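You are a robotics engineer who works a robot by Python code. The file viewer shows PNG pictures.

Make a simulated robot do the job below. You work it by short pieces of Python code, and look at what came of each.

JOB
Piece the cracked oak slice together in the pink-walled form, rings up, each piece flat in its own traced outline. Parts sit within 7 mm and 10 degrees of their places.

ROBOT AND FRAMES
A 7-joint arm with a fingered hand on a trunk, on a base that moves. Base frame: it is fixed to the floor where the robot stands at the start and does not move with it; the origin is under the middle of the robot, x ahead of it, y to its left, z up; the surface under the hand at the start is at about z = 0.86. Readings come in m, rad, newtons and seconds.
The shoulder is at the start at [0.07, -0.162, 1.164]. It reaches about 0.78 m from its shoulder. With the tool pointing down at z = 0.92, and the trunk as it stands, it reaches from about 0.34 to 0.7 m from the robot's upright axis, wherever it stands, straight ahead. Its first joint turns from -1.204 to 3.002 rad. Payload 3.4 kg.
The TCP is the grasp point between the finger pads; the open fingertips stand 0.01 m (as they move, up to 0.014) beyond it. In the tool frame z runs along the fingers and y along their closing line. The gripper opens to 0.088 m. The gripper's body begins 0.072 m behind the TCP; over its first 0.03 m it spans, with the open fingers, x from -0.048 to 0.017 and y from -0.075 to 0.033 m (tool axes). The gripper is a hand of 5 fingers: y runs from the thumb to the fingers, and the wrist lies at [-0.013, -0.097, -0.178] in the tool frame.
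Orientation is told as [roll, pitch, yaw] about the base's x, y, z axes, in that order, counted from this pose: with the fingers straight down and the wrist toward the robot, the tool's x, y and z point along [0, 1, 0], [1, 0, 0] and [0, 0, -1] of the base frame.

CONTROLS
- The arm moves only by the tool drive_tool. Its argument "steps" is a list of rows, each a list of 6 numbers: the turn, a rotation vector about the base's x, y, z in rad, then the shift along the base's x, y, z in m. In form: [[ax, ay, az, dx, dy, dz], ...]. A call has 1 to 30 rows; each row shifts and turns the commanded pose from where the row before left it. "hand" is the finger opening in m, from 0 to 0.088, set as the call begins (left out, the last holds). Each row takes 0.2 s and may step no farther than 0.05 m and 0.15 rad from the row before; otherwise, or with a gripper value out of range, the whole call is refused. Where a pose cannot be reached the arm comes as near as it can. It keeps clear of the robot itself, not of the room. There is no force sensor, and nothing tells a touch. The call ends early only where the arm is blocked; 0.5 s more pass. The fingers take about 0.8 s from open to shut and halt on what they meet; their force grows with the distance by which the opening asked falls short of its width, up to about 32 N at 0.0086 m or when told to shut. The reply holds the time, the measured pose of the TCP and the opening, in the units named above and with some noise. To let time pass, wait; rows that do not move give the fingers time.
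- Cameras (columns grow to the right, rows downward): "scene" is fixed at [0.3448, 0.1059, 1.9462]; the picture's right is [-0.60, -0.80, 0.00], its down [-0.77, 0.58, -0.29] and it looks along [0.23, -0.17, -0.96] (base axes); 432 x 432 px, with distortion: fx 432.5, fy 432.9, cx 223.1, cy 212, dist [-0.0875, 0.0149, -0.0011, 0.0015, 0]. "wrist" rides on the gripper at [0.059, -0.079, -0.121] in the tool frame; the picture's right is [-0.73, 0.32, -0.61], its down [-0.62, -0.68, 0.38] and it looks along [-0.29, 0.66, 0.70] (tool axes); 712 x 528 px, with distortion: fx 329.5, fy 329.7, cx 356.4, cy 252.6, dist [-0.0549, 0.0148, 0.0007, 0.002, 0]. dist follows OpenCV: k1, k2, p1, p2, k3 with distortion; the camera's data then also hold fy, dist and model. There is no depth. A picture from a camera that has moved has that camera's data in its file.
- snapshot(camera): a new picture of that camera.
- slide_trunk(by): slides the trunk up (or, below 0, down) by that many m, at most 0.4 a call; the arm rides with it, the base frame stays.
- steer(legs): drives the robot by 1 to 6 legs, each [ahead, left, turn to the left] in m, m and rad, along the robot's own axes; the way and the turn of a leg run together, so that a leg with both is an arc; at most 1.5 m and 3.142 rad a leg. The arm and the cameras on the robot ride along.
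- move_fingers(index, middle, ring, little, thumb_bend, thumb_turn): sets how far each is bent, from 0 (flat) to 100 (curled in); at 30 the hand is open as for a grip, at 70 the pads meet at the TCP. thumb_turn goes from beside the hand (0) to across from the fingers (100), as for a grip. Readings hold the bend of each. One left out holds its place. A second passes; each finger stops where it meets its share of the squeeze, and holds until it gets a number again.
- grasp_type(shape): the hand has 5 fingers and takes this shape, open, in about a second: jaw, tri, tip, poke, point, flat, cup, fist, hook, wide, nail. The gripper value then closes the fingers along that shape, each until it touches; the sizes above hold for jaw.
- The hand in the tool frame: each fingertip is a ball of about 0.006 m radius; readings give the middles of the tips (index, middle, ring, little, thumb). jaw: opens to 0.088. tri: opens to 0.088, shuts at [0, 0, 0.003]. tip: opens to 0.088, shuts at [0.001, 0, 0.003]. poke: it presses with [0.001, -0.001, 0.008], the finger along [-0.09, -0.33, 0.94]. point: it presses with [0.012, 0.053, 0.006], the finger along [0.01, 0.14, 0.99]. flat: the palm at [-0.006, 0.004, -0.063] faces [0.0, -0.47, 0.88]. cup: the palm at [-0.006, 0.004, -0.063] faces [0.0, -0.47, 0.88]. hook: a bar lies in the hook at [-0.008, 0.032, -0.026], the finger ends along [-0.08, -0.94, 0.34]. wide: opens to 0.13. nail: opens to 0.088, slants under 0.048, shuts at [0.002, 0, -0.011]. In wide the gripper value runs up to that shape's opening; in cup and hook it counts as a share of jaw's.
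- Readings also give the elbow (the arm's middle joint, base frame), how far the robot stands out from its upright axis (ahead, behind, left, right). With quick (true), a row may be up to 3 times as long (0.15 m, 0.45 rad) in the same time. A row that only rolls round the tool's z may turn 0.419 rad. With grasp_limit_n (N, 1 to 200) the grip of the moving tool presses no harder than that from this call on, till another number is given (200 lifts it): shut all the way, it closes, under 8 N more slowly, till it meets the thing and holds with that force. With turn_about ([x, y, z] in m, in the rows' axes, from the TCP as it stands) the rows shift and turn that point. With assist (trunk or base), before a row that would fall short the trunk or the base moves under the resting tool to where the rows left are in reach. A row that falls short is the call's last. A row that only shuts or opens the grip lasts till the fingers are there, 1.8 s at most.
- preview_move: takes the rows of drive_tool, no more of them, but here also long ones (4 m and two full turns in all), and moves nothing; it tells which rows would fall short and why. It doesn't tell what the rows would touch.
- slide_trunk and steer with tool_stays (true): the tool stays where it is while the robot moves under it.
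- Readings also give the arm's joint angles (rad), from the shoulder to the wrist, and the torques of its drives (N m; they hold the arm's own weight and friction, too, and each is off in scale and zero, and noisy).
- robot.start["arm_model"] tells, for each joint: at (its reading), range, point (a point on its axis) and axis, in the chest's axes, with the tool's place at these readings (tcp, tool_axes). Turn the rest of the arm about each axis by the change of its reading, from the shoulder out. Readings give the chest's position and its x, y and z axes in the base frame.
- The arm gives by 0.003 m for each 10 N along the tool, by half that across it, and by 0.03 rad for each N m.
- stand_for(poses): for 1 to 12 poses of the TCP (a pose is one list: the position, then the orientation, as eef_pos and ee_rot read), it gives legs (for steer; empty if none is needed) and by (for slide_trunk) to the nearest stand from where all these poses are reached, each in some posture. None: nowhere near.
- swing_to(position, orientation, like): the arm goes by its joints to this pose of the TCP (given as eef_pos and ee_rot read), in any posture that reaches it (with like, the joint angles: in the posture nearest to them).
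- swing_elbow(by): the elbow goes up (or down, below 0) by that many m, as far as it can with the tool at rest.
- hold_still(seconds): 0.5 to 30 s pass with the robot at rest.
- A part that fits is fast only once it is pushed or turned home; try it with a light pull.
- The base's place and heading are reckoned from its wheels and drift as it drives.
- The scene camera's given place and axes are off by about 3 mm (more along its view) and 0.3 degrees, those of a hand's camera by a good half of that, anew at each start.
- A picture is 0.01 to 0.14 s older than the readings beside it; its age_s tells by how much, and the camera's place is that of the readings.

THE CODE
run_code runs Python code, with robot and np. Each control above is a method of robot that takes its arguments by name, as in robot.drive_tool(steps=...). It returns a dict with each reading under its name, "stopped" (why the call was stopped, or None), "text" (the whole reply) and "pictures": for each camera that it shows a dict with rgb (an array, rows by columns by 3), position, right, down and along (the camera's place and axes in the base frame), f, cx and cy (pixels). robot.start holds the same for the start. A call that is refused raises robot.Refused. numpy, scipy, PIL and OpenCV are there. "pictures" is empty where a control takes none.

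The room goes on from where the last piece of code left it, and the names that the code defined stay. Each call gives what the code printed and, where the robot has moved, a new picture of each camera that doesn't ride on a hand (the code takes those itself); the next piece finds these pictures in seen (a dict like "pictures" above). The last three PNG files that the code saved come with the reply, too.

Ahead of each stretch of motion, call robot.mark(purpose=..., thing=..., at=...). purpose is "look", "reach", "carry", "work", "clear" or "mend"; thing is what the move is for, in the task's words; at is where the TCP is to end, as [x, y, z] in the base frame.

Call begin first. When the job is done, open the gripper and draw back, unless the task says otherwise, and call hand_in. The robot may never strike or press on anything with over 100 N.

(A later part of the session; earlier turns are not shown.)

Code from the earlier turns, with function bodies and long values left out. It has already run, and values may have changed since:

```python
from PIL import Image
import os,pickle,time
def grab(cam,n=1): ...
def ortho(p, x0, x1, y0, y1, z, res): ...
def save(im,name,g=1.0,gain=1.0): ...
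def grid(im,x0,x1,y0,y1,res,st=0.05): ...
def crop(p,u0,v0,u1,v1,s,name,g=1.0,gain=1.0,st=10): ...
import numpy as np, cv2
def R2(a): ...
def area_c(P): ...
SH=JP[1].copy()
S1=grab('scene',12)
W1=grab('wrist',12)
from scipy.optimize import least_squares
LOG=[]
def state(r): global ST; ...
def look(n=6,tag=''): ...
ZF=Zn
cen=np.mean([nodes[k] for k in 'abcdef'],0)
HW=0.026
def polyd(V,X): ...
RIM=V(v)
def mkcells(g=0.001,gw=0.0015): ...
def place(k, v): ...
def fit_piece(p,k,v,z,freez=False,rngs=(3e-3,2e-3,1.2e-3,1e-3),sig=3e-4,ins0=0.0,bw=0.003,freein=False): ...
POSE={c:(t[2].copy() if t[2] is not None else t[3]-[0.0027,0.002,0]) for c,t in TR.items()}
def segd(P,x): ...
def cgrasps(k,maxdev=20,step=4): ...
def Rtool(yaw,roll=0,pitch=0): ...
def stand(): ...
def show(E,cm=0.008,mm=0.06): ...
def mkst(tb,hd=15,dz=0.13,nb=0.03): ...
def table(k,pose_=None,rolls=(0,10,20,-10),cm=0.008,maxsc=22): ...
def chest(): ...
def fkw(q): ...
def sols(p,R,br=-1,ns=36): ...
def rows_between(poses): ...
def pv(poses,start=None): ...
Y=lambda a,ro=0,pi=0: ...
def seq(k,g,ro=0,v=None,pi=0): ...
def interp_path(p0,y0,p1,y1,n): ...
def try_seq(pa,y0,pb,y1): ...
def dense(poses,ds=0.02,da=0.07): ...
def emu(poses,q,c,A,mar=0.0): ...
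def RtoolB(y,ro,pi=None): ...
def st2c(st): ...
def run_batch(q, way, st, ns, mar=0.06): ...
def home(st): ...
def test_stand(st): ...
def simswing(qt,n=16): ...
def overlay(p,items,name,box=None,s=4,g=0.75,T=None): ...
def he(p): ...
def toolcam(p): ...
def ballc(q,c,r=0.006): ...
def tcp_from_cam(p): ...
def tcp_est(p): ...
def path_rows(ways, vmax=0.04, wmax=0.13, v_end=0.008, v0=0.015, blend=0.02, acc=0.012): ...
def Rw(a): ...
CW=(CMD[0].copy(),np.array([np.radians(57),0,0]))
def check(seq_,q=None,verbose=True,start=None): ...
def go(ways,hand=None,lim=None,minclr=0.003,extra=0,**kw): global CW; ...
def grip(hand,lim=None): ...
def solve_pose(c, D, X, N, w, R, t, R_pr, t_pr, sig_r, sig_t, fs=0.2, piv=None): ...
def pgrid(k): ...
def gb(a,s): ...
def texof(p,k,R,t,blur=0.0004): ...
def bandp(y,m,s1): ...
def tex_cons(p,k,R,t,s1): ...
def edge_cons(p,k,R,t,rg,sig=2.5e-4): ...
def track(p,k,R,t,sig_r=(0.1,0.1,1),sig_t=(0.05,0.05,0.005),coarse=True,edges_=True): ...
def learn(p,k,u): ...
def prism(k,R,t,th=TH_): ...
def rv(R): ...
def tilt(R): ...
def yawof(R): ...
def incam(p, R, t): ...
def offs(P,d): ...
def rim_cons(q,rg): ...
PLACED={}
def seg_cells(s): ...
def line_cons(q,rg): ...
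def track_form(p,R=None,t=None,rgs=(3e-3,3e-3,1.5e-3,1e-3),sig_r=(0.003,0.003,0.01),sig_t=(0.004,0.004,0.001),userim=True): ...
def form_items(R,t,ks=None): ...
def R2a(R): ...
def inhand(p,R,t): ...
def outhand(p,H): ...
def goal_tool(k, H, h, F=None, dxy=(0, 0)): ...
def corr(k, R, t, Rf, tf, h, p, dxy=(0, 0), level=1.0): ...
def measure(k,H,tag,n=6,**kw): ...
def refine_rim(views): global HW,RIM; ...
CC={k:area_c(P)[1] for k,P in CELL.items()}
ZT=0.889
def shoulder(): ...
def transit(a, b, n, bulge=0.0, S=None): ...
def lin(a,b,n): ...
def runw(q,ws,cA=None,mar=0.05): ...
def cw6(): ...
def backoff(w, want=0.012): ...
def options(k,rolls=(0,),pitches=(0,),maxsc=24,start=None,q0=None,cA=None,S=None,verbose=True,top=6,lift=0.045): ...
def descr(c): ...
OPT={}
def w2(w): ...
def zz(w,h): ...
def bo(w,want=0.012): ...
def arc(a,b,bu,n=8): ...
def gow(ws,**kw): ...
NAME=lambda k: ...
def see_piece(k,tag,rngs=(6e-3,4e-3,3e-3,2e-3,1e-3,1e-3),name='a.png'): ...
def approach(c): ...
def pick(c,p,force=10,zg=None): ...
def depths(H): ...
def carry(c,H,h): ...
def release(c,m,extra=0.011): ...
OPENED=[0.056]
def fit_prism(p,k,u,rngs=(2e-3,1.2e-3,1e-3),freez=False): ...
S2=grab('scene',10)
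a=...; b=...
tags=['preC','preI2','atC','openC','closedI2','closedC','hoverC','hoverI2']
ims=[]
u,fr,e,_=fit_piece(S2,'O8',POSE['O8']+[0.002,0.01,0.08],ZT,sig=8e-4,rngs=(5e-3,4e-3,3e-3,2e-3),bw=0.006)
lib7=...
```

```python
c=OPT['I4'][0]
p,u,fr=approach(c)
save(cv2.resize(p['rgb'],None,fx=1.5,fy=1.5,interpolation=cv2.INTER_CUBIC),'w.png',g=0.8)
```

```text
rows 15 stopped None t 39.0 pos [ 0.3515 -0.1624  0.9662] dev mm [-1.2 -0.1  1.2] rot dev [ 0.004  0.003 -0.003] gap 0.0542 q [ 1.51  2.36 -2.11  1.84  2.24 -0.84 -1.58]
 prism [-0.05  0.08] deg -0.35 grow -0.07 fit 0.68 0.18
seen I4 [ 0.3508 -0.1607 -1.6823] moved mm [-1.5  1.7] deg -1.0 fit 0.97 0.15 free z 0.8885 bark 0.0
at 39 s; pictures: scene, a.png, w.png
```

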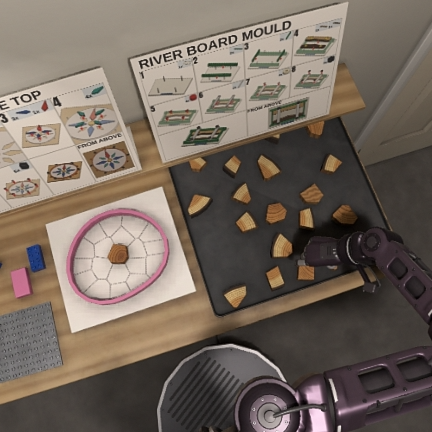

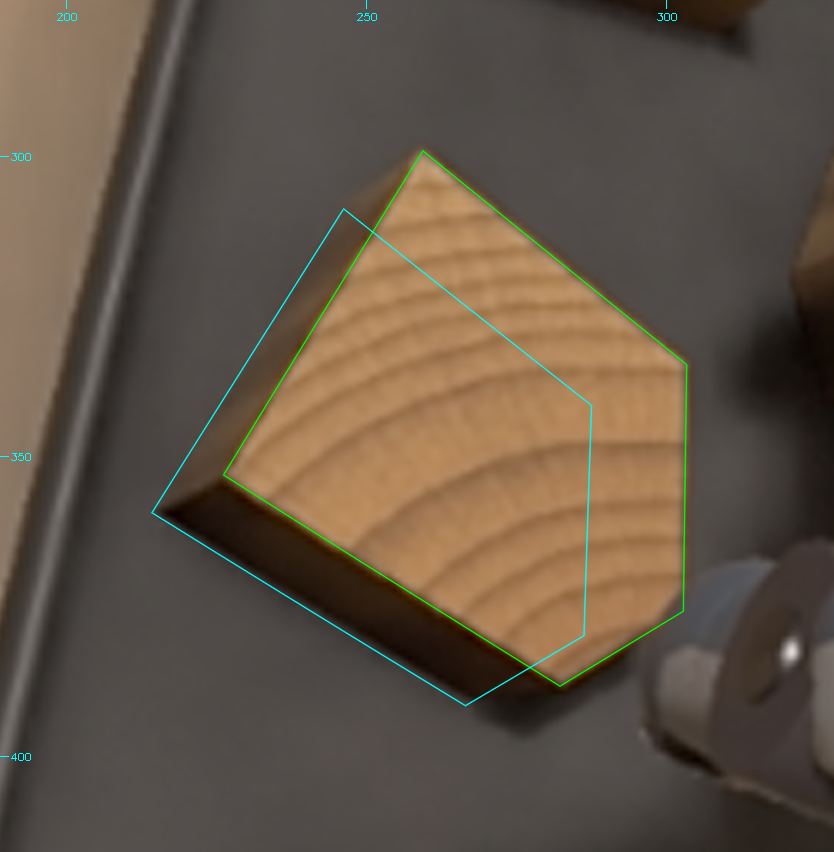

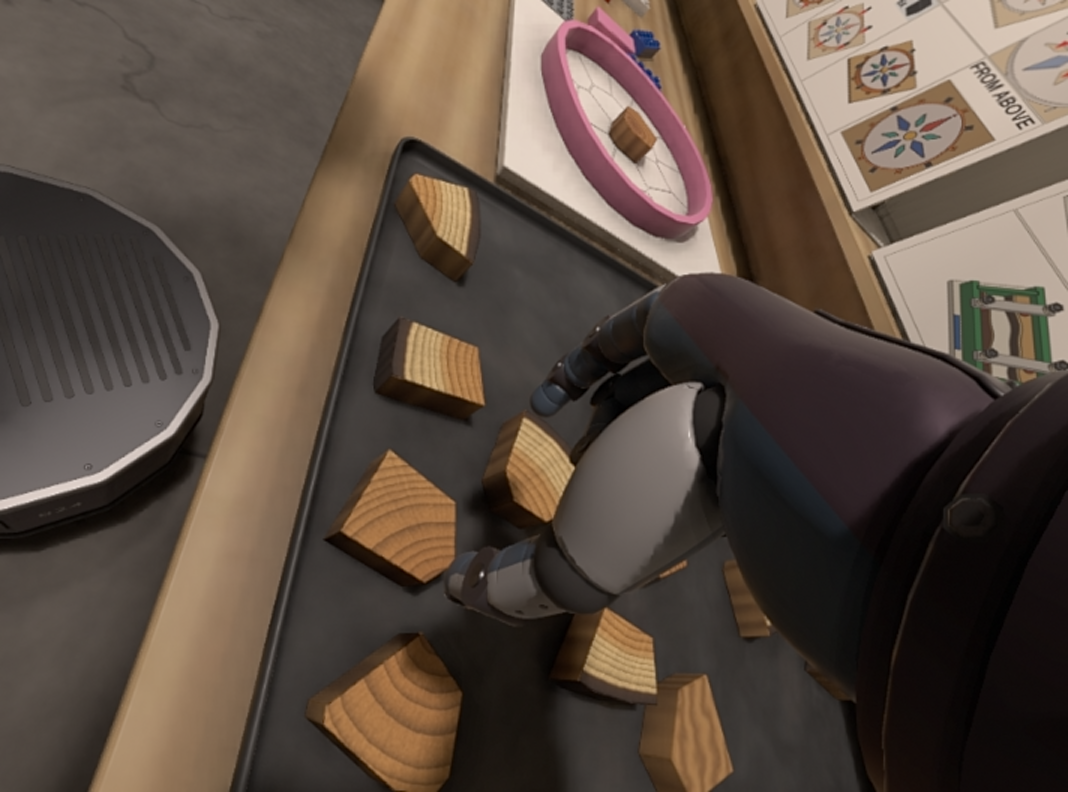

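```python
def tray_room(c):
    k=c['k'];v=POSE[k];d=np.array([np.cos(c['wb'][3]+v[2]),np.sin(c['wb'][3]+v[2])]);m=(c['mid']-CC[k])@R2(v[2]).T+v[:2]
    return min((segd(place(j,POSE[j]),m+s*d*(c['w']/2+0.016))-0.009,j) for j in POSE if j!=k and j not in PLACED for s in(1,-1))
def slip(k,H,tag='slip'):
    p=look(4,tag);R,t,info=track(p,k,*outhand(p,H));H2=inhand(p,R,t)
    print(' t',ST['time'],'gap',ST['finger_gap'],'slip mm',((H2[1]-H[1])*1e3).round(2),'deg',rv(H2[0]@H[0].T),'ncc',info['ncc'],'depth',depths(H2).round(1));return H2,p
POSE['I2']=np.array([0.495,-0.30,0.0])
print(tray_room(c))
H=pick(c,p)
robot.mark(purpose='carry',thing=NAME('I4'),at=[0.622,0.16,0.895])
gow([zz(cw6(),CW[0][2]+0.008)])
H1,_=slip('I4',H)
state(robot.hold_still(seconds=1.5))
H2,_=slip('I4',H1)
```

```text
(np.float64(0.01756175274247993), 'I3')
rows 5 stopped None t 40.3 pos [ 0.3503 -0.161   0.8812] dev mm [-2.  -0.   0.2] rot dev [0.006 0.002 0.004] gap 0.0542 q [ 1.77  2.3  -2.44  1.65  2.22 -0.76 -1.71]
grip t 41.7 None gap 0.0338 index [-0.0003  0.0217  0.0028] thumb [ 0.0003 -0.0246  0.0033] bend [55.0, 95.0, 97.0, 97.0, 53.0, 100.0] pos [0.3504, -0.1612, 0.8814]
 held {'ncc': 0.99, 'nt': 168, 'ne': 44, 'et': 0.03, 'ee': 0.149, 'sd': array([8.04, 6.55, 3.17, 0.27, 0.09, 0.37])} moved mm [-1.4 -0.8 -0.2] deg -0.3 tilt [0.64 0.01] depth mm [ 9.8 10.8]
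rows 2 stopped None t 42.7 pos [ 0.3521 -0.1616  0.8916] dev mm [-0.2 -0.6  2.6] rot dev [ 0.004 -0.001 -0.004] gap 0.0324 q [ 1.73  2.3  -2.4   1.67  2.23 -0.75 -1.7 ]
 t 42.7 gap 0.0324 slip mm [-0.03  0.23  0.29] deg [ 0.37  0.03 -0.48] ncc 0.98 depth [11.2 10.7]
 t 44.2 gap 0.0324 slip mm [-0.  0.  0.] deg [-0.   -0.01 -0.01] ncc 0.98 depth [11.2 10.7]
at 44 s; pictures: scene, b.png
```

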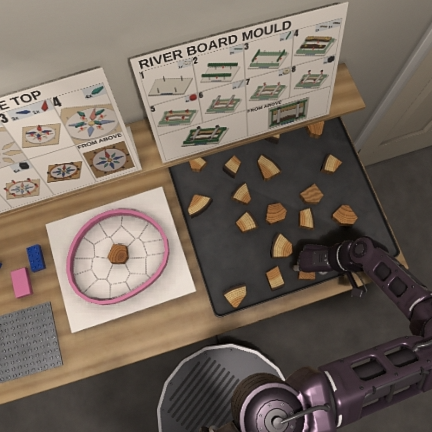

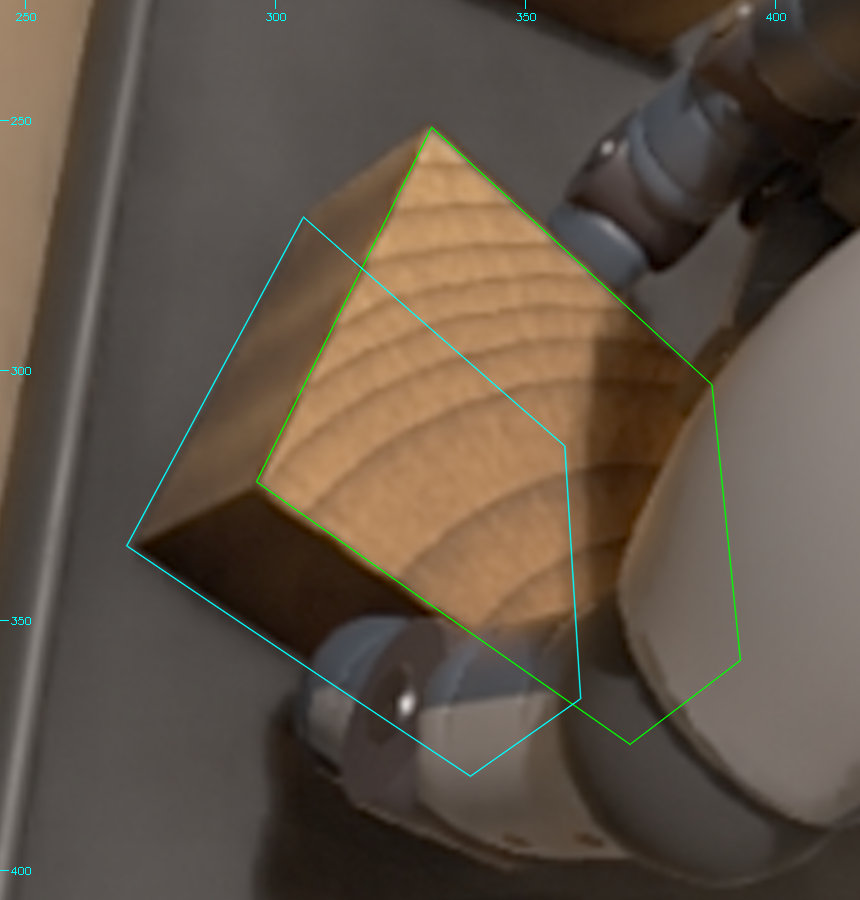

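```python
lib7=lib7.replace("la=bo(zz(s0,0.942));hb=bo(zz(wb,max(0.947,wb[2]+0.008)))","la=bo(zz(s0,0.932));hb=bo(zz(wb,max(0.940,wb[2]+0.008)))").replace("gow([zz(s0,s0[2]+0.018),la]","gow([zz(s0,max(0.912,s0[2]+0.005)),la]")
exec(lib7)
m=carry(c,H2,0.029)
```

```text
rows 18 stopped None t 48.9 pos [0.6164 0.1675 0.926 ] dev mm [-0.1 -0.7  1.8] rot dev [ 0.002 -0.005  0.001] gap 0.0324 q [ 1.4   0.72 -2.02  1.15  2.35 -1.27 -2.12]
 form {'nl': 112, 'nr': 115, 'el': 0.029, 'er': 0.161, 'shift': array([ 0.79,  0.11, -0.48]), 'rot': array([-0.2 ,  0.15, -0.05])}
 piece {'ncc': 0.96, 'nt': 162, 'ne': 42, 'et': 0.034, 'ee': 0.149, 'sd': array([7.06, 9.37, 3.3 , 0.14, 0.32, 0.46])} slip [-0.16 -0.11  0.12] [ 0.    0.29 -0.14]
 piece vs cell mm [ 0.03 -0.8  30.3 ] deg [-0.04 -0.24  0.25]
 gap 0.0324 depth [10.5 10.5]
at 49 s; pictures: scene, c.png
```

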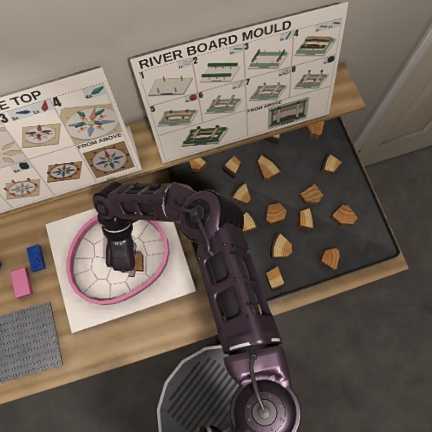

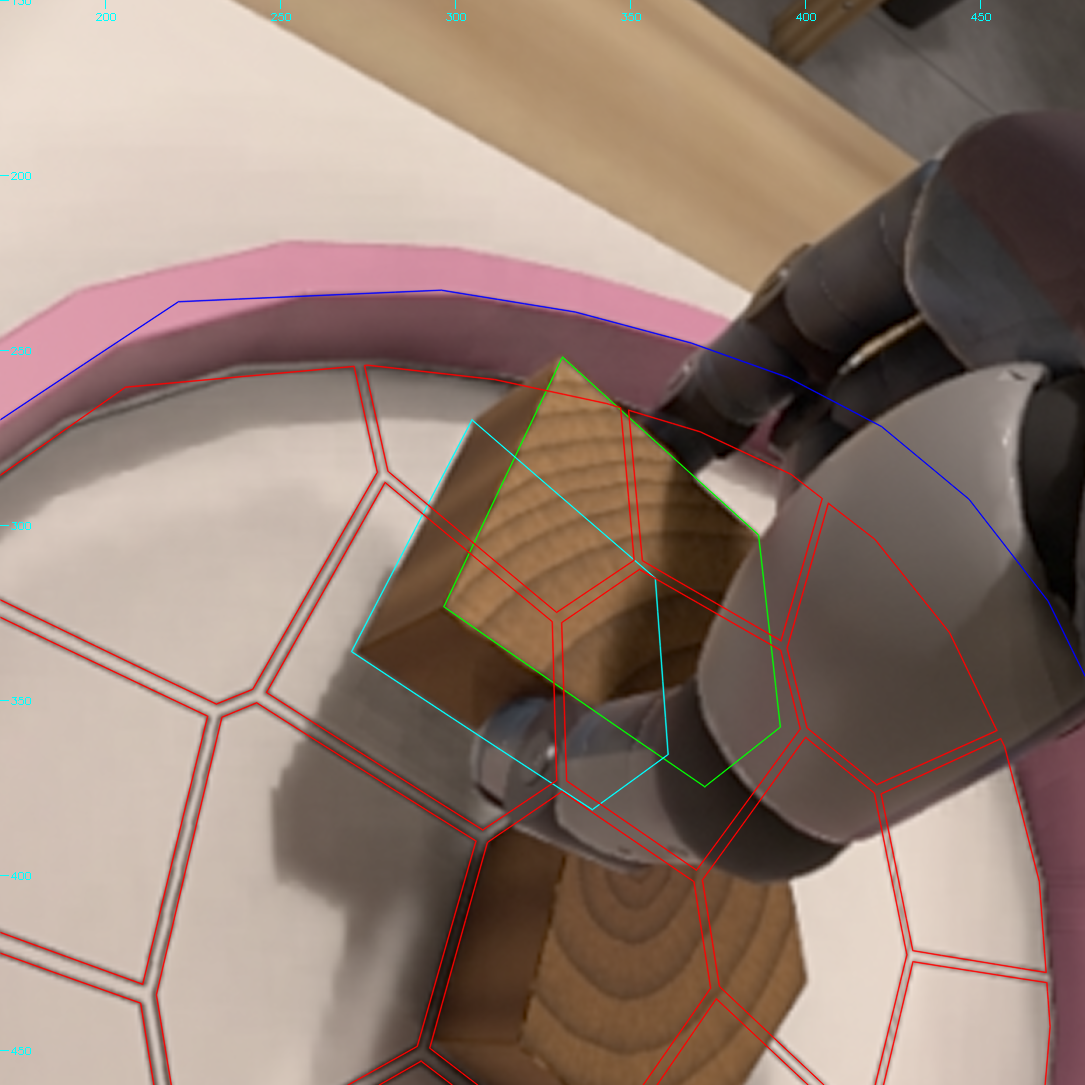

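```python
def lower(c,m,h,dxy=(0,0),tag='down',**kw):
    k=c['k'];pn,an=corr(k,m[1],m[2],m[3],m[4],h,m[0],np.array(dxy));w=np.r_[pn,an]
    gow(([zz(w,CW[0][2]-0.002)] if CW[0][2]-w[2]>0.008 else [])+[w],v0=0.004,v_end=0.005,acc=0.004,blend=0.001,**kw)
    m=measure(k,m[5],tag+k,coarse=False);overlay(m[0],prism(k,m[1],m[2])+form_items(m[3],m[4]),'c.png',box=(170,150,480,460),s=3.5,g=0.7);return m
m=lower(c,m,0.0005,(-0.0003,0))
```

```text
rows 5 stopped None t 50.2 pos [0.6156 0.1684 0.8974] dev mm [-0.4 -0.5  3. ] rot dev [ 0.001  0.003 -0.003] gap 0.0336 q [ 1.31  0.66 -1.99  1.03  2.36 -1.28 -2.17]
 form {'nl': 77, 'nr': 94, 'el': 0.026, 'er': 0.241, 'shift': array([1.16, 0.42, 1.43]), 'rot': array([-0.04,  0.13, -0.03])}
 piece {'ncc': 0.97, 'nt': 157, 'ne': 42, 'et': 0.036, 'ee': 0.166, 'sd': array([ 7.16, 10.01,  3.37,  0.14,  0.31,  0.45])} slip [ 0.21 -0.51 -0.34] [-0.84  0.21  0.05]
 piece vs cell mm [0.42 0.13 1.06] deg [ 0.16  1.34 -0.29]
at 50 s; pictures: scene, c.png
```

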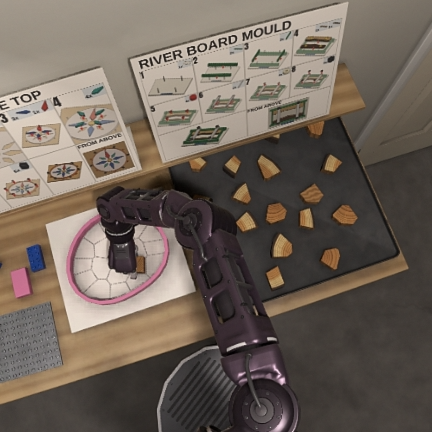

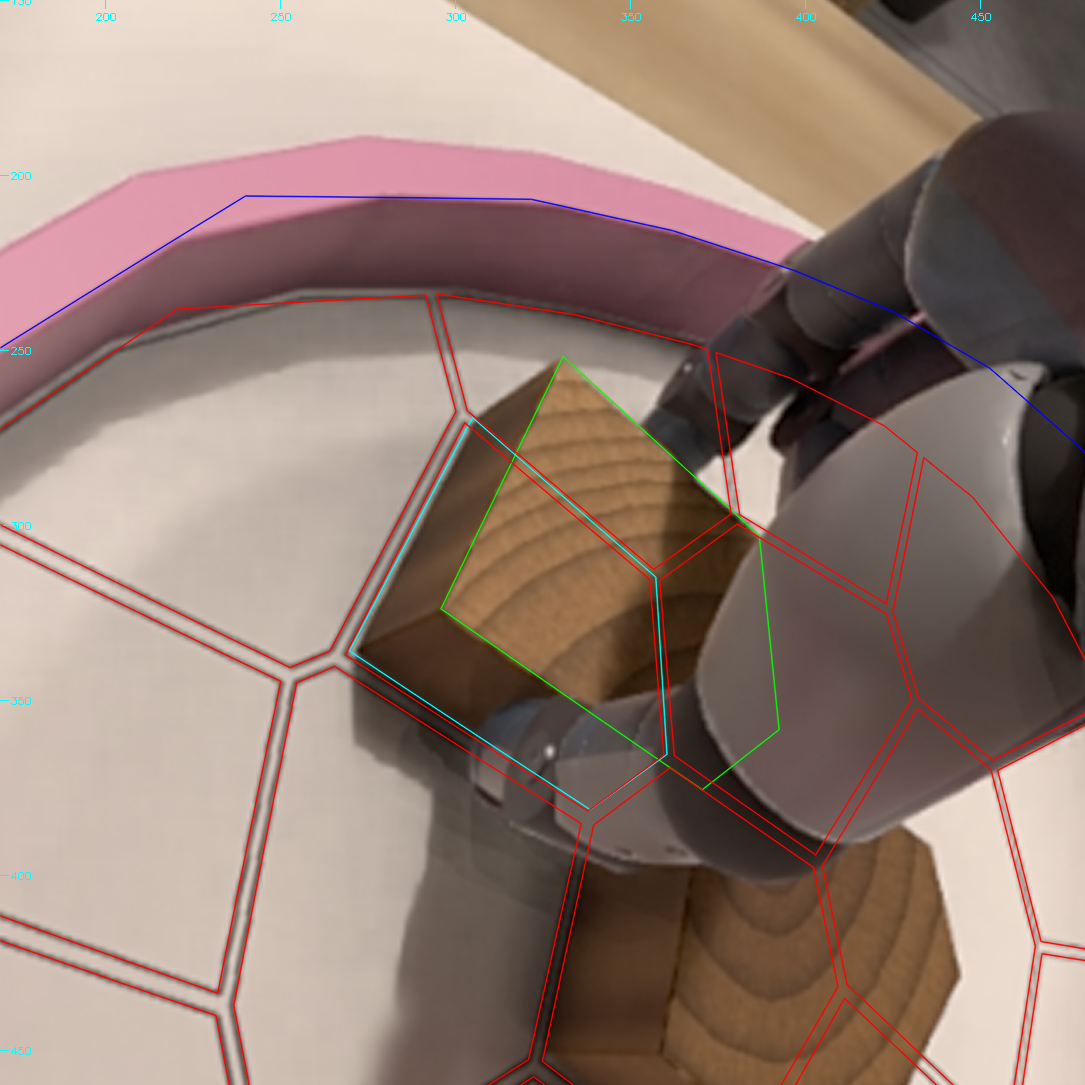

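```python
p=release(c,m)
def relook(tags):
    out=[]
    for p in [W1]+[p for p in LOG if p['tag'] in tags]:
        keep=dict(PLACED);PLACED.clear();PLACED.update({k:None for k in p.get('placed',[])})
        Rf_,tf_,fi=track_form(p,userim=False);PLACED.clear();PLACED.update(keep);out.append(incam(p,Rf_,tf_))
    return out
views=relook(('high','preC','hoverC','openC','hoverI2','hoverI4','openI4'))
q=views[-1]
o=ortho(q,0.55,0.68,0.05,0.22,ZF+HW,0.00015);o=np.ascontiguousarray(np.clip(o,0,255).astype(np.uint8))
for i,v in enumerate(RIM):
    pt=(int((0.22-v[1])/0.00015),int((0.68-v[0])/0.00015));cv2.circle(o,pt,4,(0,0,255),1);cv2.putText(o,str(i),(pt[0]+5,pt[1]-5),0,0.5,(0,0,255),1)
Image.fromarray(o).save('a.png')
c0=np.array([0.6652,0.2003]);print(np.degrees(np.arctan2(*(RIM-c0).T[::-1])).round(1))
```

```text
grip t 51.5 None gap 0.0492 index [-0.0002  0.0307  0.0025] thumb [-0.0006 -0.0312  0.0031] bend [47.0, 93.0, 97.0, 97.0, 47.0, 100.0] pos [0.6156, 0.1684, 0.8977]
 form {'nl': 77, 'nr': 90, 'el': 0.029, 'er': 0.222, 'shift': array([1.24, 0.4 , 1.46]), 'rot': array([-0.06,  0.14, -0.02])}
 lies {'ncc': 0.96, 'nt': 173, 'ne': 46, 'et': 0.037, 'ee': 0.161, 'sd': array([6.32, 7.4 , 3.03, 0.11, 0.24, 0.33])} off mm [ 0.19  0.62 -0.09] deg [-0.63 -0.2  -0.38]
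[  11.8   26.7   41.    55.8   70.9   85.8  100.8  115.5  130.6  145.3  159.9  174.  -171.3 -157.8 -138.5 -120.9 -107.9  -94.8  -81.6  -67.1  -47.6  -30.7  -16.3   -2.2]
at 52 s; pictures: scene, d.png, a.png
```

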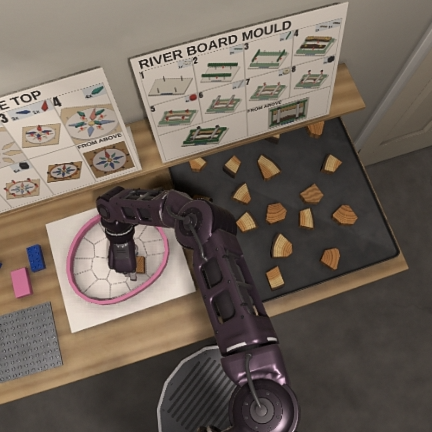

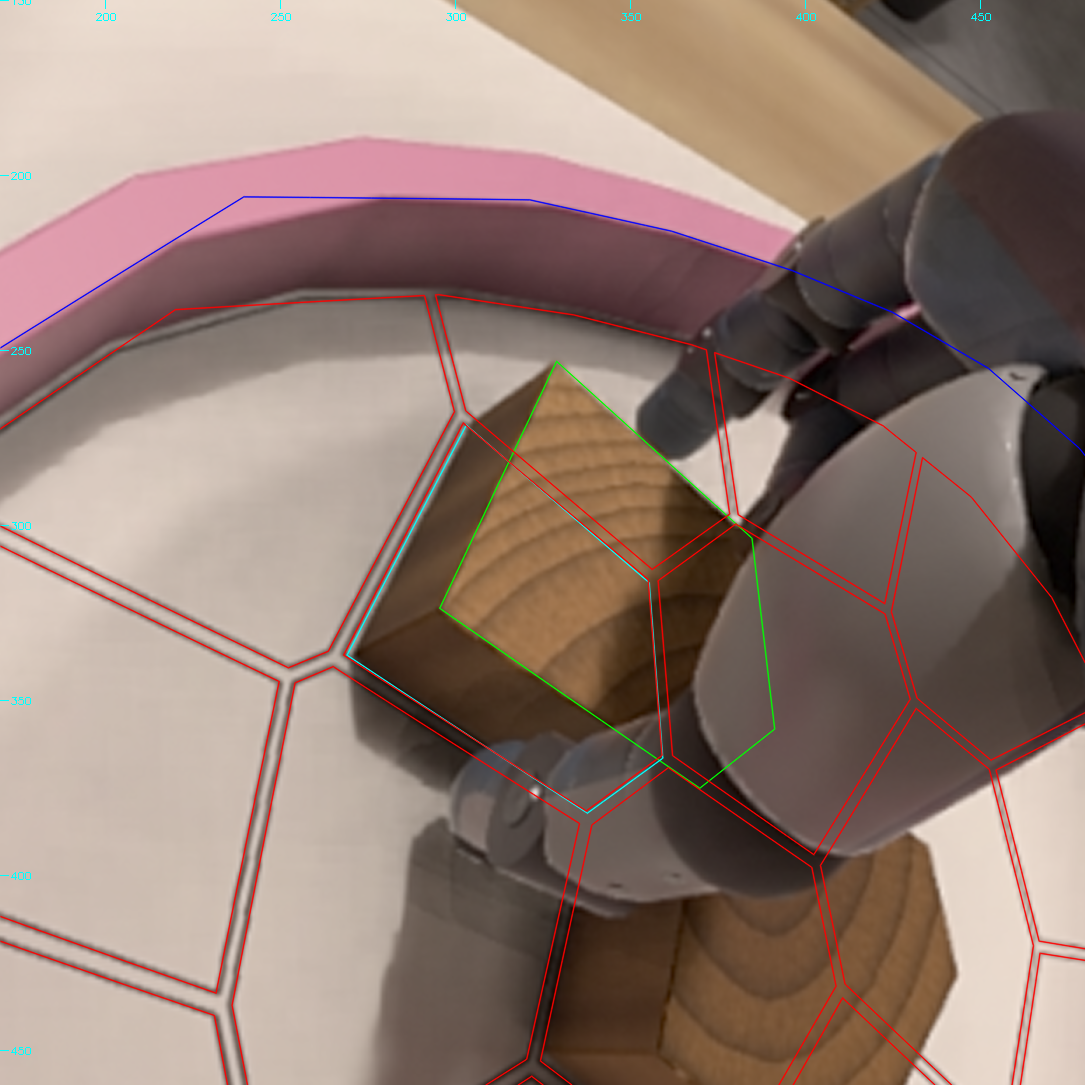

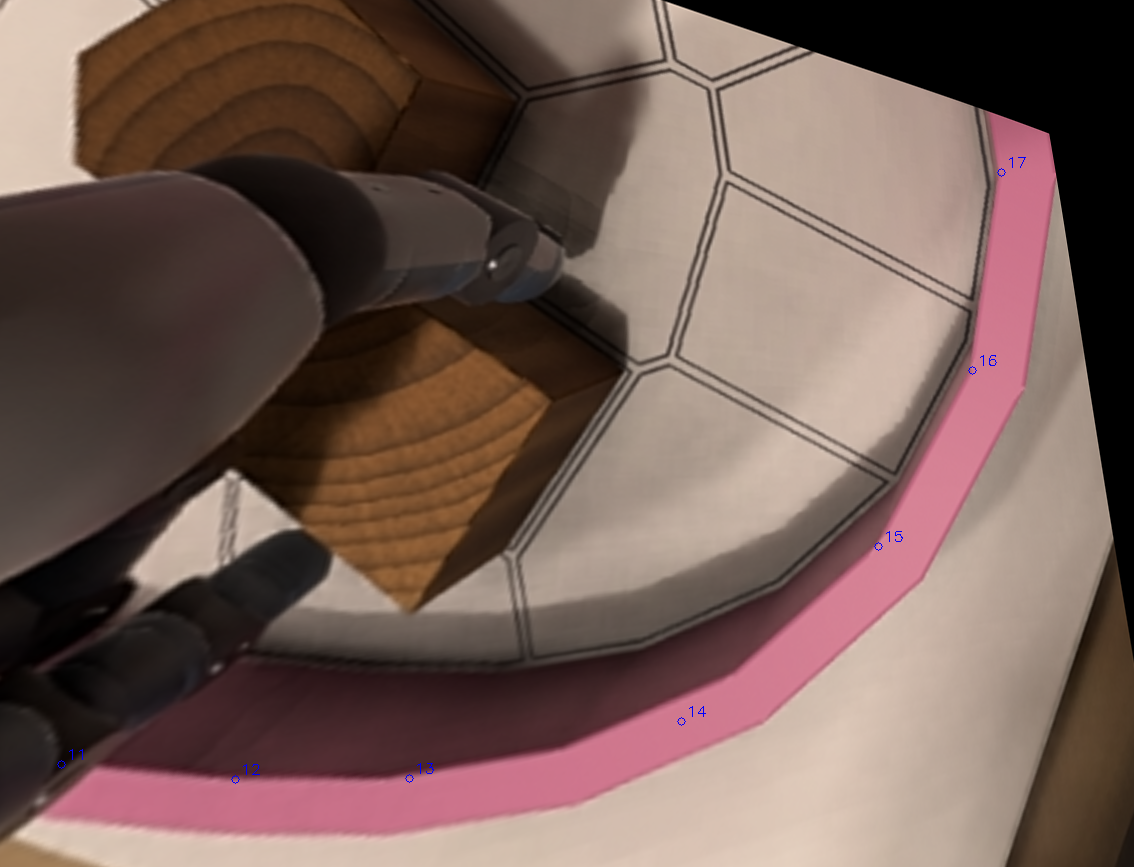

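```python
Rr=list(RIM);px=lambda c,r:np.array([0.68-r*0.00015,0.22-c*0.00015])
Rr[12]=px(215,777);Rr[13]=px(385,780);Rr[14]=px(735,675);Rr.insert(14,px(565,747));RIM=np.array(Rr)
obs=[]
for q in views:
    Yp,X,N,w=rim_cons(q,1.5e-3);outer=polyd(RIM,X[:,:2])>0.004;obs.append((Yp[:,:2],np.where(outer,0.0084,-0.0004),w))
Yp,dd,w=[np.concatenate(a) for a in zip(*obs)]
res=[]
for Nn_ in(25,26,27,28):
  for a0 in np.arange(0,13,3.):
    def V(v): a=v[2]+2*np.pi/Nn_*np.arange(Nn_);return cen+v[:2]+v[3:,None]*np.c_[np.cos(a),np.sin(a)]
    c0=np.array([0.0,0.003]);aa=np.arctan2(*(RIM-cen-c0).T[::-1])%(2*np.pi);o=np.argsort(aa)
    r0=np.interp(np.radians(a0)+2*np.pi/Nn_*np.arange(Nn_),aa[o],np.linalg.norm(RIM-cen-c0,axis=1)[o],period=2*np.pi)
    r=least_squares(lambda v:(polyd(V(v),Yp)-dd)*1e3*w,np.r_[c0,np.radians(a0),r0],loss='cauchy',f_scale=0.25,x_scale=1e-3,max_nfev=40)
    res.append((r.cost,Nn_,a0,r.x[:3],V(r.x)))
res.sort(key=lambda r:r[0])
for r in res[:6]: print(r[:4])
print('free 25', 0.5*np.sum(0.0625*np.log1p(((polyd(RIM,Yp)-dd)*1e3*w/0.25)**2)))
```

```text
(np.float64(21.521904039637107), 26, np.float64(6.0), array([0.0011, 0.0038, 0.0418]))
(np.float64(21.52190409656162), 26, np.float64(3.0), array([0.0011, 0.0038, 0.0418]))
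(np.float64(21.52190417859458), 26, np.float64(0.0), array([0.0011, 0.0038, 0.0418]))
(np.float64(21.52190471031436), 26, np.float64(12.0), array([0.0011, 0.0038, 0.2835]))
(np.float64(24.82603456767343), 27, np.float64(6.0), array([0.007 , 0.0007, 0.1426]))
(np.float64(24.831494981749238), 27, np.float64(9.0), array([0.0071, 0.001 , 0.1438]))
free 25 23.992414268321266
at 52 s; pictures: none, as the robot has not moved
```

```python
RIM=res[0][4];CELL=mkcells(0.001,0.0017);CC={k:area_c(P)[1] for k,P in CELL.items()};GR={k:cgrasps(k,22,3) for k in CELL}
for k in ['I3','I5','I6','O1','O2','O3','O4','O5','O6','O8','O9','O10']: OPT[k]=options(k,rolls=(0,-10,10,20) if k in('O1','O2','O3') else (0,))
for k in('I5','I6'):
  for c in OPT[k]:
    if c['drop']==0 and c['sc']<9: descr(c)
```

```text
I3  ok  pick   32 place   69 ro   0 pi   0 bu 0 dev  6 sc  6 s  0 w 40 drop 1 clr  37 mar 0.10 trav  5.9 err   0   0 cost 18.0 ['C', 'O5']
I3  ok  pick  -70 place  -33 ro   0 pi   0 bu 1 dev  5 sc 13 s  0 w 48 drop 1 clr  37 mar 0.05 trav  9.3 err   1   0 cost 30.0 ['I2', 'I4', 'O3', 'O4']
I5  ok  pick  -21 place  -30 ro   0 pi   0 bu 1 dev  5 sc  5 s  0 w 45 drop 1 clr  34 mar 0.05 trav  9.1 err   1   0 cost 21.7 ['C', 'O8']
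I5  ok  pick  -81 place  -90 ro   0 pi   0 bu 1 dev  7 sc  9 s  1 w 55 drop 1 clr  37 mar 0.05 trav  9.6 err   0   0 cost 25.5 ['I4', 'O9']
I5  ok  pick   93 place   84 ro   0 pi   0 bu 1 dev  9 sc 13 s  4 w 55 drop 1 clr   7 mar 0.05 trav  4.9 err   0   0 cost 26.6 ['I4', 'O9']
I6  ok  pick   15 place  -36 ro   0 pi   0 bu 1 dev  9 sc 10 s  1 w 53 drop 0 clr   7 mar 0.05 trav  9.9 err   0   1 cost 21.4 ['I1', 'O9']
O1  ok  pick  -53 place  -72 ro   0 pi   0 bu 0 dev 20 sc 20 s  0 w 44 drop 0 clr  23 mar 0.05 trav 11.9 err   0   1 cost 33.7 ['O12', 'O2']
O2  BAD pick   74 place   69 ro -10 pi   0 bu 1 dev 18 sc 18 s  0 w 50 drop 0 clr  13 mar 0.05 trav  5.7 err   2   0 cost 131.7 ['O1', 'O3']
O3  ok  pick  -94 place  -66 ro  20 pi   0 bu 0 dev 13 sc 13 s  0 w 43 drop 2 clr   6 mar 0.05 trav  8.7 err   0   0 cost 36.9 ['I2', 'W']
O4  ok  pick   -2 place  -99 ro   0 pi   0 bu 1 dev 18 sc 21 s  2 w 48 drop 2 clr  23 mar 0.05 trav 10.2 err   1   0 cost 39.9 ['I3', 'W']
O5  ok  pick   58 place  138 ro   0 pi   0 bu 1 dev 13 sc 13 s  0 w 33 drop 0 clr   5 mar 0.05 trav  5.4 err   1   0 cost 22.2 ['O4', 'O6']
O5  ok  pick    7 place   87 ro   0 pi   0 bu 1 dev 13 sc 19 s  0 w 51 drop 2 clr  37 mar 0.10 trav  7.3 err   1   0 cost 34.2 ['I3', 'I4', 'W']
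O6  ok  pick   25 place   48 ro   0 pi   0 bu 0 dev  8 sc 11 s -4 w 42 drop 2 clr  13 mar 0.10 trav  6.3 err   1   0 cost 25.4 ['I4', 'W']
O8  BAD pick   53 place  -24 ro   0 pi   0 bu 1 dev  6 sc  6 s  0 w 36 drop 2 clr  13 mar 0.05 trav  9.7 err  30  15 cost 154.8 ['I5', 'W']
O9  ok  pick   48 place  138 ro   0 pi   0 bu 1 dev  7 sc  7 s  0 w 50 drop 2 clr  36 mar 0.05 trav  5.4 err   1   0 cost 22.6 ['I6', 'W']
O9  ok  pick    9 place   99 ro   0 pi   0 bu 1 dev 11 sc 11 s  0 w 55 drop 2 clr  37 mar 0.10 trav  6.4 err   0   0 cost 25.8 ['I5', 'W']
O9  ok  pick   69 place  159 ro   0 pi   0 bu 1 dev 16 sc 22 s  9 w 54 drop 2 clr  31 mar 0.05 trav  5.2 err   0   0 cost 38.1 ['I6', 'W']
O10 ok  pick   99 place  -81 ro   0 pi   0 bu 1 dev 10 sc 10 s  0 w 47 drop 2 clr  19 mar 0.05 trav 10.0 err   0   0 cost 29.3 ['I6', 'W']
I5  BAD pick   39 place   30 ro   0 pi   0 bu 1 dev  4 sc  4 s  0 w 47 drop 0 clr  23 mar 0.05 trav  7.0 err  19   3 cost 132.8 ['I6', 'O7']
I5  BAD pick   39 place   30 ro   0 pi   0 bu 0 dev  4 sc  4 s  0 w 47 drop 0 clr  37 mar 0.05 trav  7.4 err  19   3 cost 133.0 ['I6', 'O7']
I5  BAD pick   36 place   27 ro   0 pi   0 bu 1 dev  5 sc  5 s  0 w 47 drop 0 clr  24 mar 0.05 trav  7.1 err  18   1 cost 133.3 ['I6', 'O7']
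I5  BAD pick   36 place   27 ro   0 pi   0 bu 0 dev  5 sc  5 s  0 w 47 drop 0 clr  37 mar 0.05 trav  7.6 err  18   1 cost 133.6 ['I6', 'O7']
I5  BAD pick   42 place   33 ro   0 pi   0 bu 1 dev  7 sc  7 s  0 w 47 drop 0 clr  22 mar 0.05 trav  6.9 err  21   5 cost 137.2 ['I6', 'O7']
I5  BAD pick   42 place   33 ro   0 pi   0 bu 0 dev  7 sc  7 s  0 w 47 drop 0 clr  37 mar 0.05 trav  7.2 err  21   5 cost 137.3 ['I6', 'O7']
I6  BAD pick    9 place  -42 ro   0 pi   0 bu 1 dev  4 sc  7 s  4 w 52 drop 0 clr   9 mar 0.05 trav 10.7 err   0   4 cost 123.0 ['I1', 'O9']
I6  BAD pick   12 place  -39 ro   0 pi   0 bu 1 dev  6 sc  7 s  2 w 52 drop 0 clr   8 mar 0.05 trav  8.4 err  27 202 cost 320.0 ['I1', 'O9']
I6  BAD pick   12 place  -39 ro   0 pi   0 bu 0 dev  6 sc  7 s  2 w 52 drop 0 clr  37 mar 0.05 trav 10.1 err   0 202 cost 321.2 ['I1', 'O9']
I6  BAD pick    9 place  -42 ro   0 pi   0 bu 0 dev  4 sc  7 s  4 w 52 drop 0 clr  37 mar 0.05 trav  9.9 err   0 206 cost 324.9 ['I1', 'O9']
at 52 s; pictures: none, as the robot has not moved
```

```python
def opts_at(k,st,**kw):
    h,q=home(st);c_,A_=st2c(st);return options(k,start=np.r_[h,0],q0=q,cA=(c_,A_),S=(c_+A_@SH)[:2],verbose=False,**kw)
x,y,hd,dz=stand()
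CONF={'M.13':(x,y,hd,0.13),'M.08':(x,y,hd,0.08),'M.03':(x,y,hd,0.03),'B.07':mkst(0.36,0,0.07,0.0),'C.10':mkst(0.30,-15,0.10,0.03),'L.07':mkst(0.45,0,0.07,0.03),'R.07':mkst(0.15,10,0.07,0.02)}
t0=time.time();TAB={}
for k in ['I3','I5','I6','O1','O2','O3','O4','O5','O6','O8','O9','O10']:
    print(k)
    for nm,st in CONF.items():
        C=opts_at(k,st,rolls=(0,-10,20) if k in('O2','O3') else (0,),maxsc=20);TAB[k,nm]=C
        if C and C[0]['ok']: print('   ',nm,end=' ');descr(C[0])
print(time.time()-t0)
```

```text
1 dev  4 sc  6 s  3 w 49 drop 1 clr  33 mar 0.05 trav  8.2 err   0   0 cost 22.1 ['C', 'O10']
    C.10 I6  ok  pick    9 place  -42 ro   0 pi   0 bu 1 dev  4 sc  7 s  4 w 52 drop 0 clr  30 mar 0.05 trav  9.3 err   0   0 cost 18.5 ['I1', 'O9']
    R.07 I6  ok  pick    9 place  -42 ro   0 pi   0 bu 1 dev  4 sc  7 s  4 w 52 drop 0 clr  18 mar 0.05 trav  7.9 err   0   0 cost 17.5 ['I1', 'O9']
O1
    M.13 O1  ok  pick  -62 place  -81 ro   0 pi   0 bu 0 dev 11 sc 11 s  0 w 44 drop 0 clr  25 mar 0.05 trav  8.4 err   1   0 cost 22.3 ['O12', 'O2']
    M.08 O1  ok  pick  -59 place  -78 ro   0 pi   0 bu 0 dev 14 sc 14 s  0 w 44 drop 0 clr  25 mar 0.05 trav  7.6 err   0   0 cost 24.7 ['O12', 'O2']
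    R.07 O1  ok  pick   22 place    3 ro   0 pi   0 bu 0 dev  8 sc  8 s  0 w 39 drop 2 clr  15 mar 0.05 trav  9.6 err   1   0 cost 26.9 ['I1', 'W']
O2
    M.13 O2  ok  pick    2 place   -3 ro  20 pi   0 bu 0 dev 14 sc 14 s  0 w 40 drop 2 clr   8 mar 0.05 trav  6.6 err   0   0 cost 37.0 ['I2', 'W']
    M.08 O2  ok  pick   74 place   69 ro -10 pi   0 bu 1 dev 18 sc 18 s  0 w 50 drop 0 clr  13 mar 0.09 trav  5.5 err   0   0 cost 28.1 ['O1', 'O3']
    B.07 O2  ok  pick   74 place   69 ro -10 pi   0 bu 1 dev 18 sc 18 s  0 w 50 drop 0 clr  13 mar 0.33 trav  5.7 err   0   0 cost 25.1 ['O1', 'O3']
    C.10 O2  ok  pick   74 place   69 ro -10 pi   0 bu 1 dev 18 sc 18 s  0 w 50 drop 0 clr  13 mar 0.27 trav  5.6 err   0   0 cost 25.0 ['O1', 'O3']
    L.07 O2  ok  pick   74 place   69 ro -10 pi   0 bu 1 dev 18 sc 18 s  0 w 50 drop 0 clr  13 mar 0.28 trav  5.9 err   0   0 cost 25.2 ['O1', 'O3']
O3
    M.13 O3  ok  pick  -94 place  -66 ro  20 pi   0 bu 0 dev 13 sc 13 s  0 w 43 drop 2 clr   6 mar 0.05 trav  4.3 err   0   0 cost 33.8 ['I2', 'W']
    M.08 O3  ok  pick  -94 place  -66 ro  20 pi   0 bu 0 dev 13 sc 13 s  0 w 43 drop 2 clr   6 mar 0.05 trav  4.3 err   0   0 cost 33.9 ['I2', 'W']
    M.03 O3  ok  pick  -88 place  -60 ro  20 pi   0 bu 0 dev 18 sc 18 s  0 w 43 drop 2 clr  12 mar 0.05 trav  4.2 err   0   1 cost 39.3 ['I2', 'W']
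    B.07 O3  ok  pick  -94 place  -66 ro  20 pi   0 bu 0 dev 13 sc 13 s  0 w 43 drop 2 clr   6 mar 0.05 trav  3.7 err   0   0 cost 33.4 ['I2', 'W']
    C.10 O3  ok  pick  -94 place  -66 ro  20 pi   0 bu 0 dev 13 sc 13 s  0 w 43 drop 2 clr   6 mar 0.05 trav  3.5 err   0   0 cost 33.3 ['I2', 'W']
    L.07 O3  ok  pick  -94 place  -66 ro  20 pi   0 bu 0 dev 13 sc 13 s  0 w 43 drop 2 clr   6 mar 0.05 trav  4.2 err   0   0 cost 33.7 ['I2', 'W']
    R.07 O3  ok  pick  -94 place  -66 ro  20 pi   0 bu 0 dev 13 sc 13 s  0 w 43 drop 2 clr   6 mar 0.05 trav  4.3 err   0   0 cost 33.8 ['I2', 'W']
O4
    M.13 O4  ok  pick    4 place  -93 ro   0 pi   0 bu 1 dev 12 sc 14 s  0 w 47 drop 2 clr  18 mar 0.05 trav  6.8 err   1   0 cost 30.4 ['I3', 'W']
    M.08 O4  ok  pick   16 place  -81 ro   0 pi   0 bu 1 dev  0 sc  6 s -6 w 46 drop 2 clr  18 mar 0.05 trav  7.9 err   0   0 cost 23.5 ['I3', 'W']
    B.07 O4  ok  pick   16 place  -81 ro   0 pi   0 bu 1 dev  0 sc  6 s -6 w 46 drop 2 clr  29 mar 0.05 trav  8.0 err   0   0 cost 23.6 ['I3', 'W']
    C.10 O4  ok  pick   16 place  -81 ro   0 pi   0 bu 1 dev  0 sc  6 s -6 w 46 drop 2 clr  29 mar 0.05 trav  7.1 err   0   0 cost 22.9 ['I3', 'W']
    L.07 O4  ok  pick   16 place  -81 ro   0 pi   0 bu 1 dev  0 sc  6 s -6 w 46 drop 2 clr   9 mar 0.05 trav  9.3 err   0   0 cost 24.5 ['I3', 'W']
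    R.07 O4  ok  pick   22 place  -75 ro   0 pi   0 bu 1 dev  6 sc 14 s -9 w 47 drop 2 clr  28 mar 0.05 trav  5.9 err   0   0 cost 29.9 ['I3', 'W']
O5
    M.13 O5  ok  pick   58 place  138 ro   0 pi   0 bu 1 dev 13 sc 13 s  0 w 33 drop 0 clr   5 mar 0.05 trav  6.9 err   1   0 cost 23.2 ['O4', 'O6']
    M.08 O5  ok  pick   58 place  138 ro   0 pi   0 bu 1 dev 13 sc 13 s  0 w 33 drop 0 clr   5 mar 0.05 trav  6.1 err   0   0 cost 22.7 ['O4', 'O6']
    M.03 O5  ok  pick   58 place  138 ro   0 pi   0 bu 1 dev 13 sc 13 s  0 w 33 drop 0 clr   5 mar 0.05 trav  6.0 err   0   0 cost 22.6 ['O4', 'O6']
    B.07 O5  ok  pick  -11 place   69 ro   0 pi   0 bu 1 dev  6 sc  6 s  0 w 49 drop 2 clr  89 mar 0.24 trav  5.4 err   0   0 cost 17.6 ['I3', 'W']
    C.10 O5  ok  pick  -11 place   69 ro   0 pi   0 bu 1 dev  6 sc  6 s  0 w 49 drop 2 clr  89 mar 0.08 trav  5.5 err   0   0 cost 21.2 ['I3', 'W']
    L.07 O5  ok  pick -101 place  -21 ro   0 pi   0 bu 1 dev  7 sc  7 s  0 w 33 drop 0 clr  90 mar 0.05 trav  4.5 err   0   0 cost 14.9 ['O4', 'O6']
O6
    M.13 O6  ok  pick   25 place   48 ro   0 pi   0 bu 1 dev  8 sc 11 s -4 w 42 drop 2 clr  13 mar 0.52 trav  4.2 err   0   0 cost 21.0 ['I4', 'W']
    M.08 O6  ok  pick   25 place   48 ro   0 pi   0 bu 1 dev  8 sc 11 s -4 w 42 drop 2 clr  13 mar 0.44 trav  3.3 err   0   0 cost 20.4 ['I4', 'W']
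    M.03 O6  ok  pick   25 place   48 ro   0 pi   0 bu 1 dev  8 sc 11 s -4 w 42 drop 2 clr  13 mar 0.37 trav  2.9 err   0   0 cost 20.2 ['I4', 'W']
    B.07 O6  ok  pick   25 place   48 ro   0 pi   0 bu 1 dev  8 sc 11 s -4 w 42 drop 2 clr  13 mar 0.51 trav  3.8 err   0   0 cost 20.7 ['I4', 'W']
    C.10 O6  ok  pick   25 place   48 ro   0 pi   0 bu 1 dev  8 sc 11 s -4 w 42 drop 2 clr  13 mar 0.55 trav  3.2 err   0   0 cost 20.4 ['I4', 'W']
    L.07 O6  ok  pick   25 place   48 ro   0 pi   0 bu 1 dev  8 sc 11 s -4 w 42 drop 2 clr  12 mar 0.48 trav  4.5 err   0   0 cost 21.3 ['I4', 'W']
    R.07 O6  ok  pick   25 place   48 ro   0 pi   0 bu 1 dev  8 sc 11 s -4 w 42 drop 2 clr  13 mar 0.51 trav  2.0 err   0   0 cost 19.5 ['I4', 'W']
O8
    M.13 O8  ok  pick   47 place  -30 ro   0 pi   0 bu 0 dev 12 sc 12 s  0 w 36 drop 2 clr 112 mar 0.05 trav 12.3 err   1   1 cost 32.1 ['I5', 'W']
    M.08 O8  ok  pick   56 place  -21 ro   0 pi   0 bu 1 dev  5 sc  5 s  0 w 36 drop 2 clr  38 mar 0.05 trav 11.6 err   0   0 cost 25.3 ['I5', 'W']
    M.03 O8  ok  pick   56 place  -21 ro   0 pi   0 bu 1 dev  5 sc  5 s  0 w 36 drop 2 clr  38 mar 0.05 trav 10.4 err   0   0 cost 24.5 ['I5', 'W']
    B.07 O8  ok  pick   44 place  -33 ro   0 pi   0 bu 1 dev 15 sc 15 s  0 w 36 drop 2 clr  67 mar 0.05 trav 11.5 err   1   0 cost 34.6 ['I5', 'W']
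    C.10 O8  ok  pick   56 place  -21 ro   0 pi   0 bu 1 dev  5 sc  5 s  0 w 36 drop 2 clr  76 mar 0.05 trav 10.1 err   0   0 cost 24.3 ['I5', 'W']
    R.07 O8  ok  pick   56 place  -21 ro   0 pi   0 bu 1 dev  5 sc  5 s  0 w 36 drop 2 clr  69 mar 0.05 trav  9.0 err   0   0 cost 23.6 ['I5', 'W']
O9
    M.13 O9  ok  pick   48 place  138 ro   0 pi   0 bu 1 dev  7 sc  7 s  0 w 50 drop 2 clr  42 mar 0.05 trav  7.2 err   1   0 cost 23.9 ['I6', 'W']
    M.08 O9  ok  pick   48 place  138 ro   0 pi   0 bu 1 dev  7 sc  7 s  0 w 50 drop 2 clr  42 mar 0.22 trav  6.0 err   0   0 cost 18.6 ['I6', 'W']
    M.03 O9  ok  pick   45 place  135 ro   0 pi   0 bu 1 dev  7 sc  7 s  0 w 50 drop 2 clr  45 mar 0.17 trav  5.5 err   0   0 cost 19.5 ['I6', 'W']
    B.07 O9  ok  pick    9 place   99 ro   0 pi   0 bu 1 dev 11 sc 11 s  0 w 55 drop 2 clr 102 mar 0.34 trav  4.9 err   0   0 cost 21.8 ['I5', 'W']
    C.10 O9  ok  pick    9 place   99 ro   0 pi   0 bu 1 dev 11 sc 11 s  0 w 55 drop 2 clr 103 mar 0.39 trav  5.1 err   0   0 cost 21.9 ['I5', 'W']
    L.07 O9  ok  pick    9 place   99 ro   0 pi   0 bu 1 dev 11 sc 11 s  0 w 55 drop 2 clr  66 mar 0.23 trav  5.1 err   0   0 cost 22.0 ['I5', 'W']
    R.07 O9  ok  pick    9 place   99 ro   0 pi   0 bu 1 dev 11 sc 11 s  0 w 55 drop 2 clr  97 mar 0.10 trav  6.0 err   0   0 cost 25.7 ['I5', 'W']
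O10
    M.13 O10 ok  pick   99 place  -81 ro   0 pi   0 bu 1 dev 10 sc 10 s  0 w 47 drop 2 clr  47 mar 0.05 trav 13.0 err   0   0 cost 31.4 ['I6', 'W']
    B.07 O10 ok  pick  -81 place   99 ro   0 pi   0 bu 1 dev 10 sc 10 s  0 w 47 drop 2 clr  58 mar 0.05 trav  7.9 err   0   0 cost 27.8 ['I6', 'W']
    C.10 O10 ok  pick  -90 place   90 ro   0 pi   0 bu 1 dev  1 sc  1 s  0 w 47 drop 2 clr  61 mar 0.05 trav  8.5 err   0   1 cost 19.3 ['I6', 'W']
    L.07 O10 ok  pick  -81 place   99 ro   0 pi   0 bu 1 dev 10 sc 10 s  0 w 47 drop 2 clr  54 mar 0.06 trav  6.0 err   0   0 cost 26.2 ['I6', 'W']
30.983157873153687
at 52 s; pictures: none, as the robot has not moved
```

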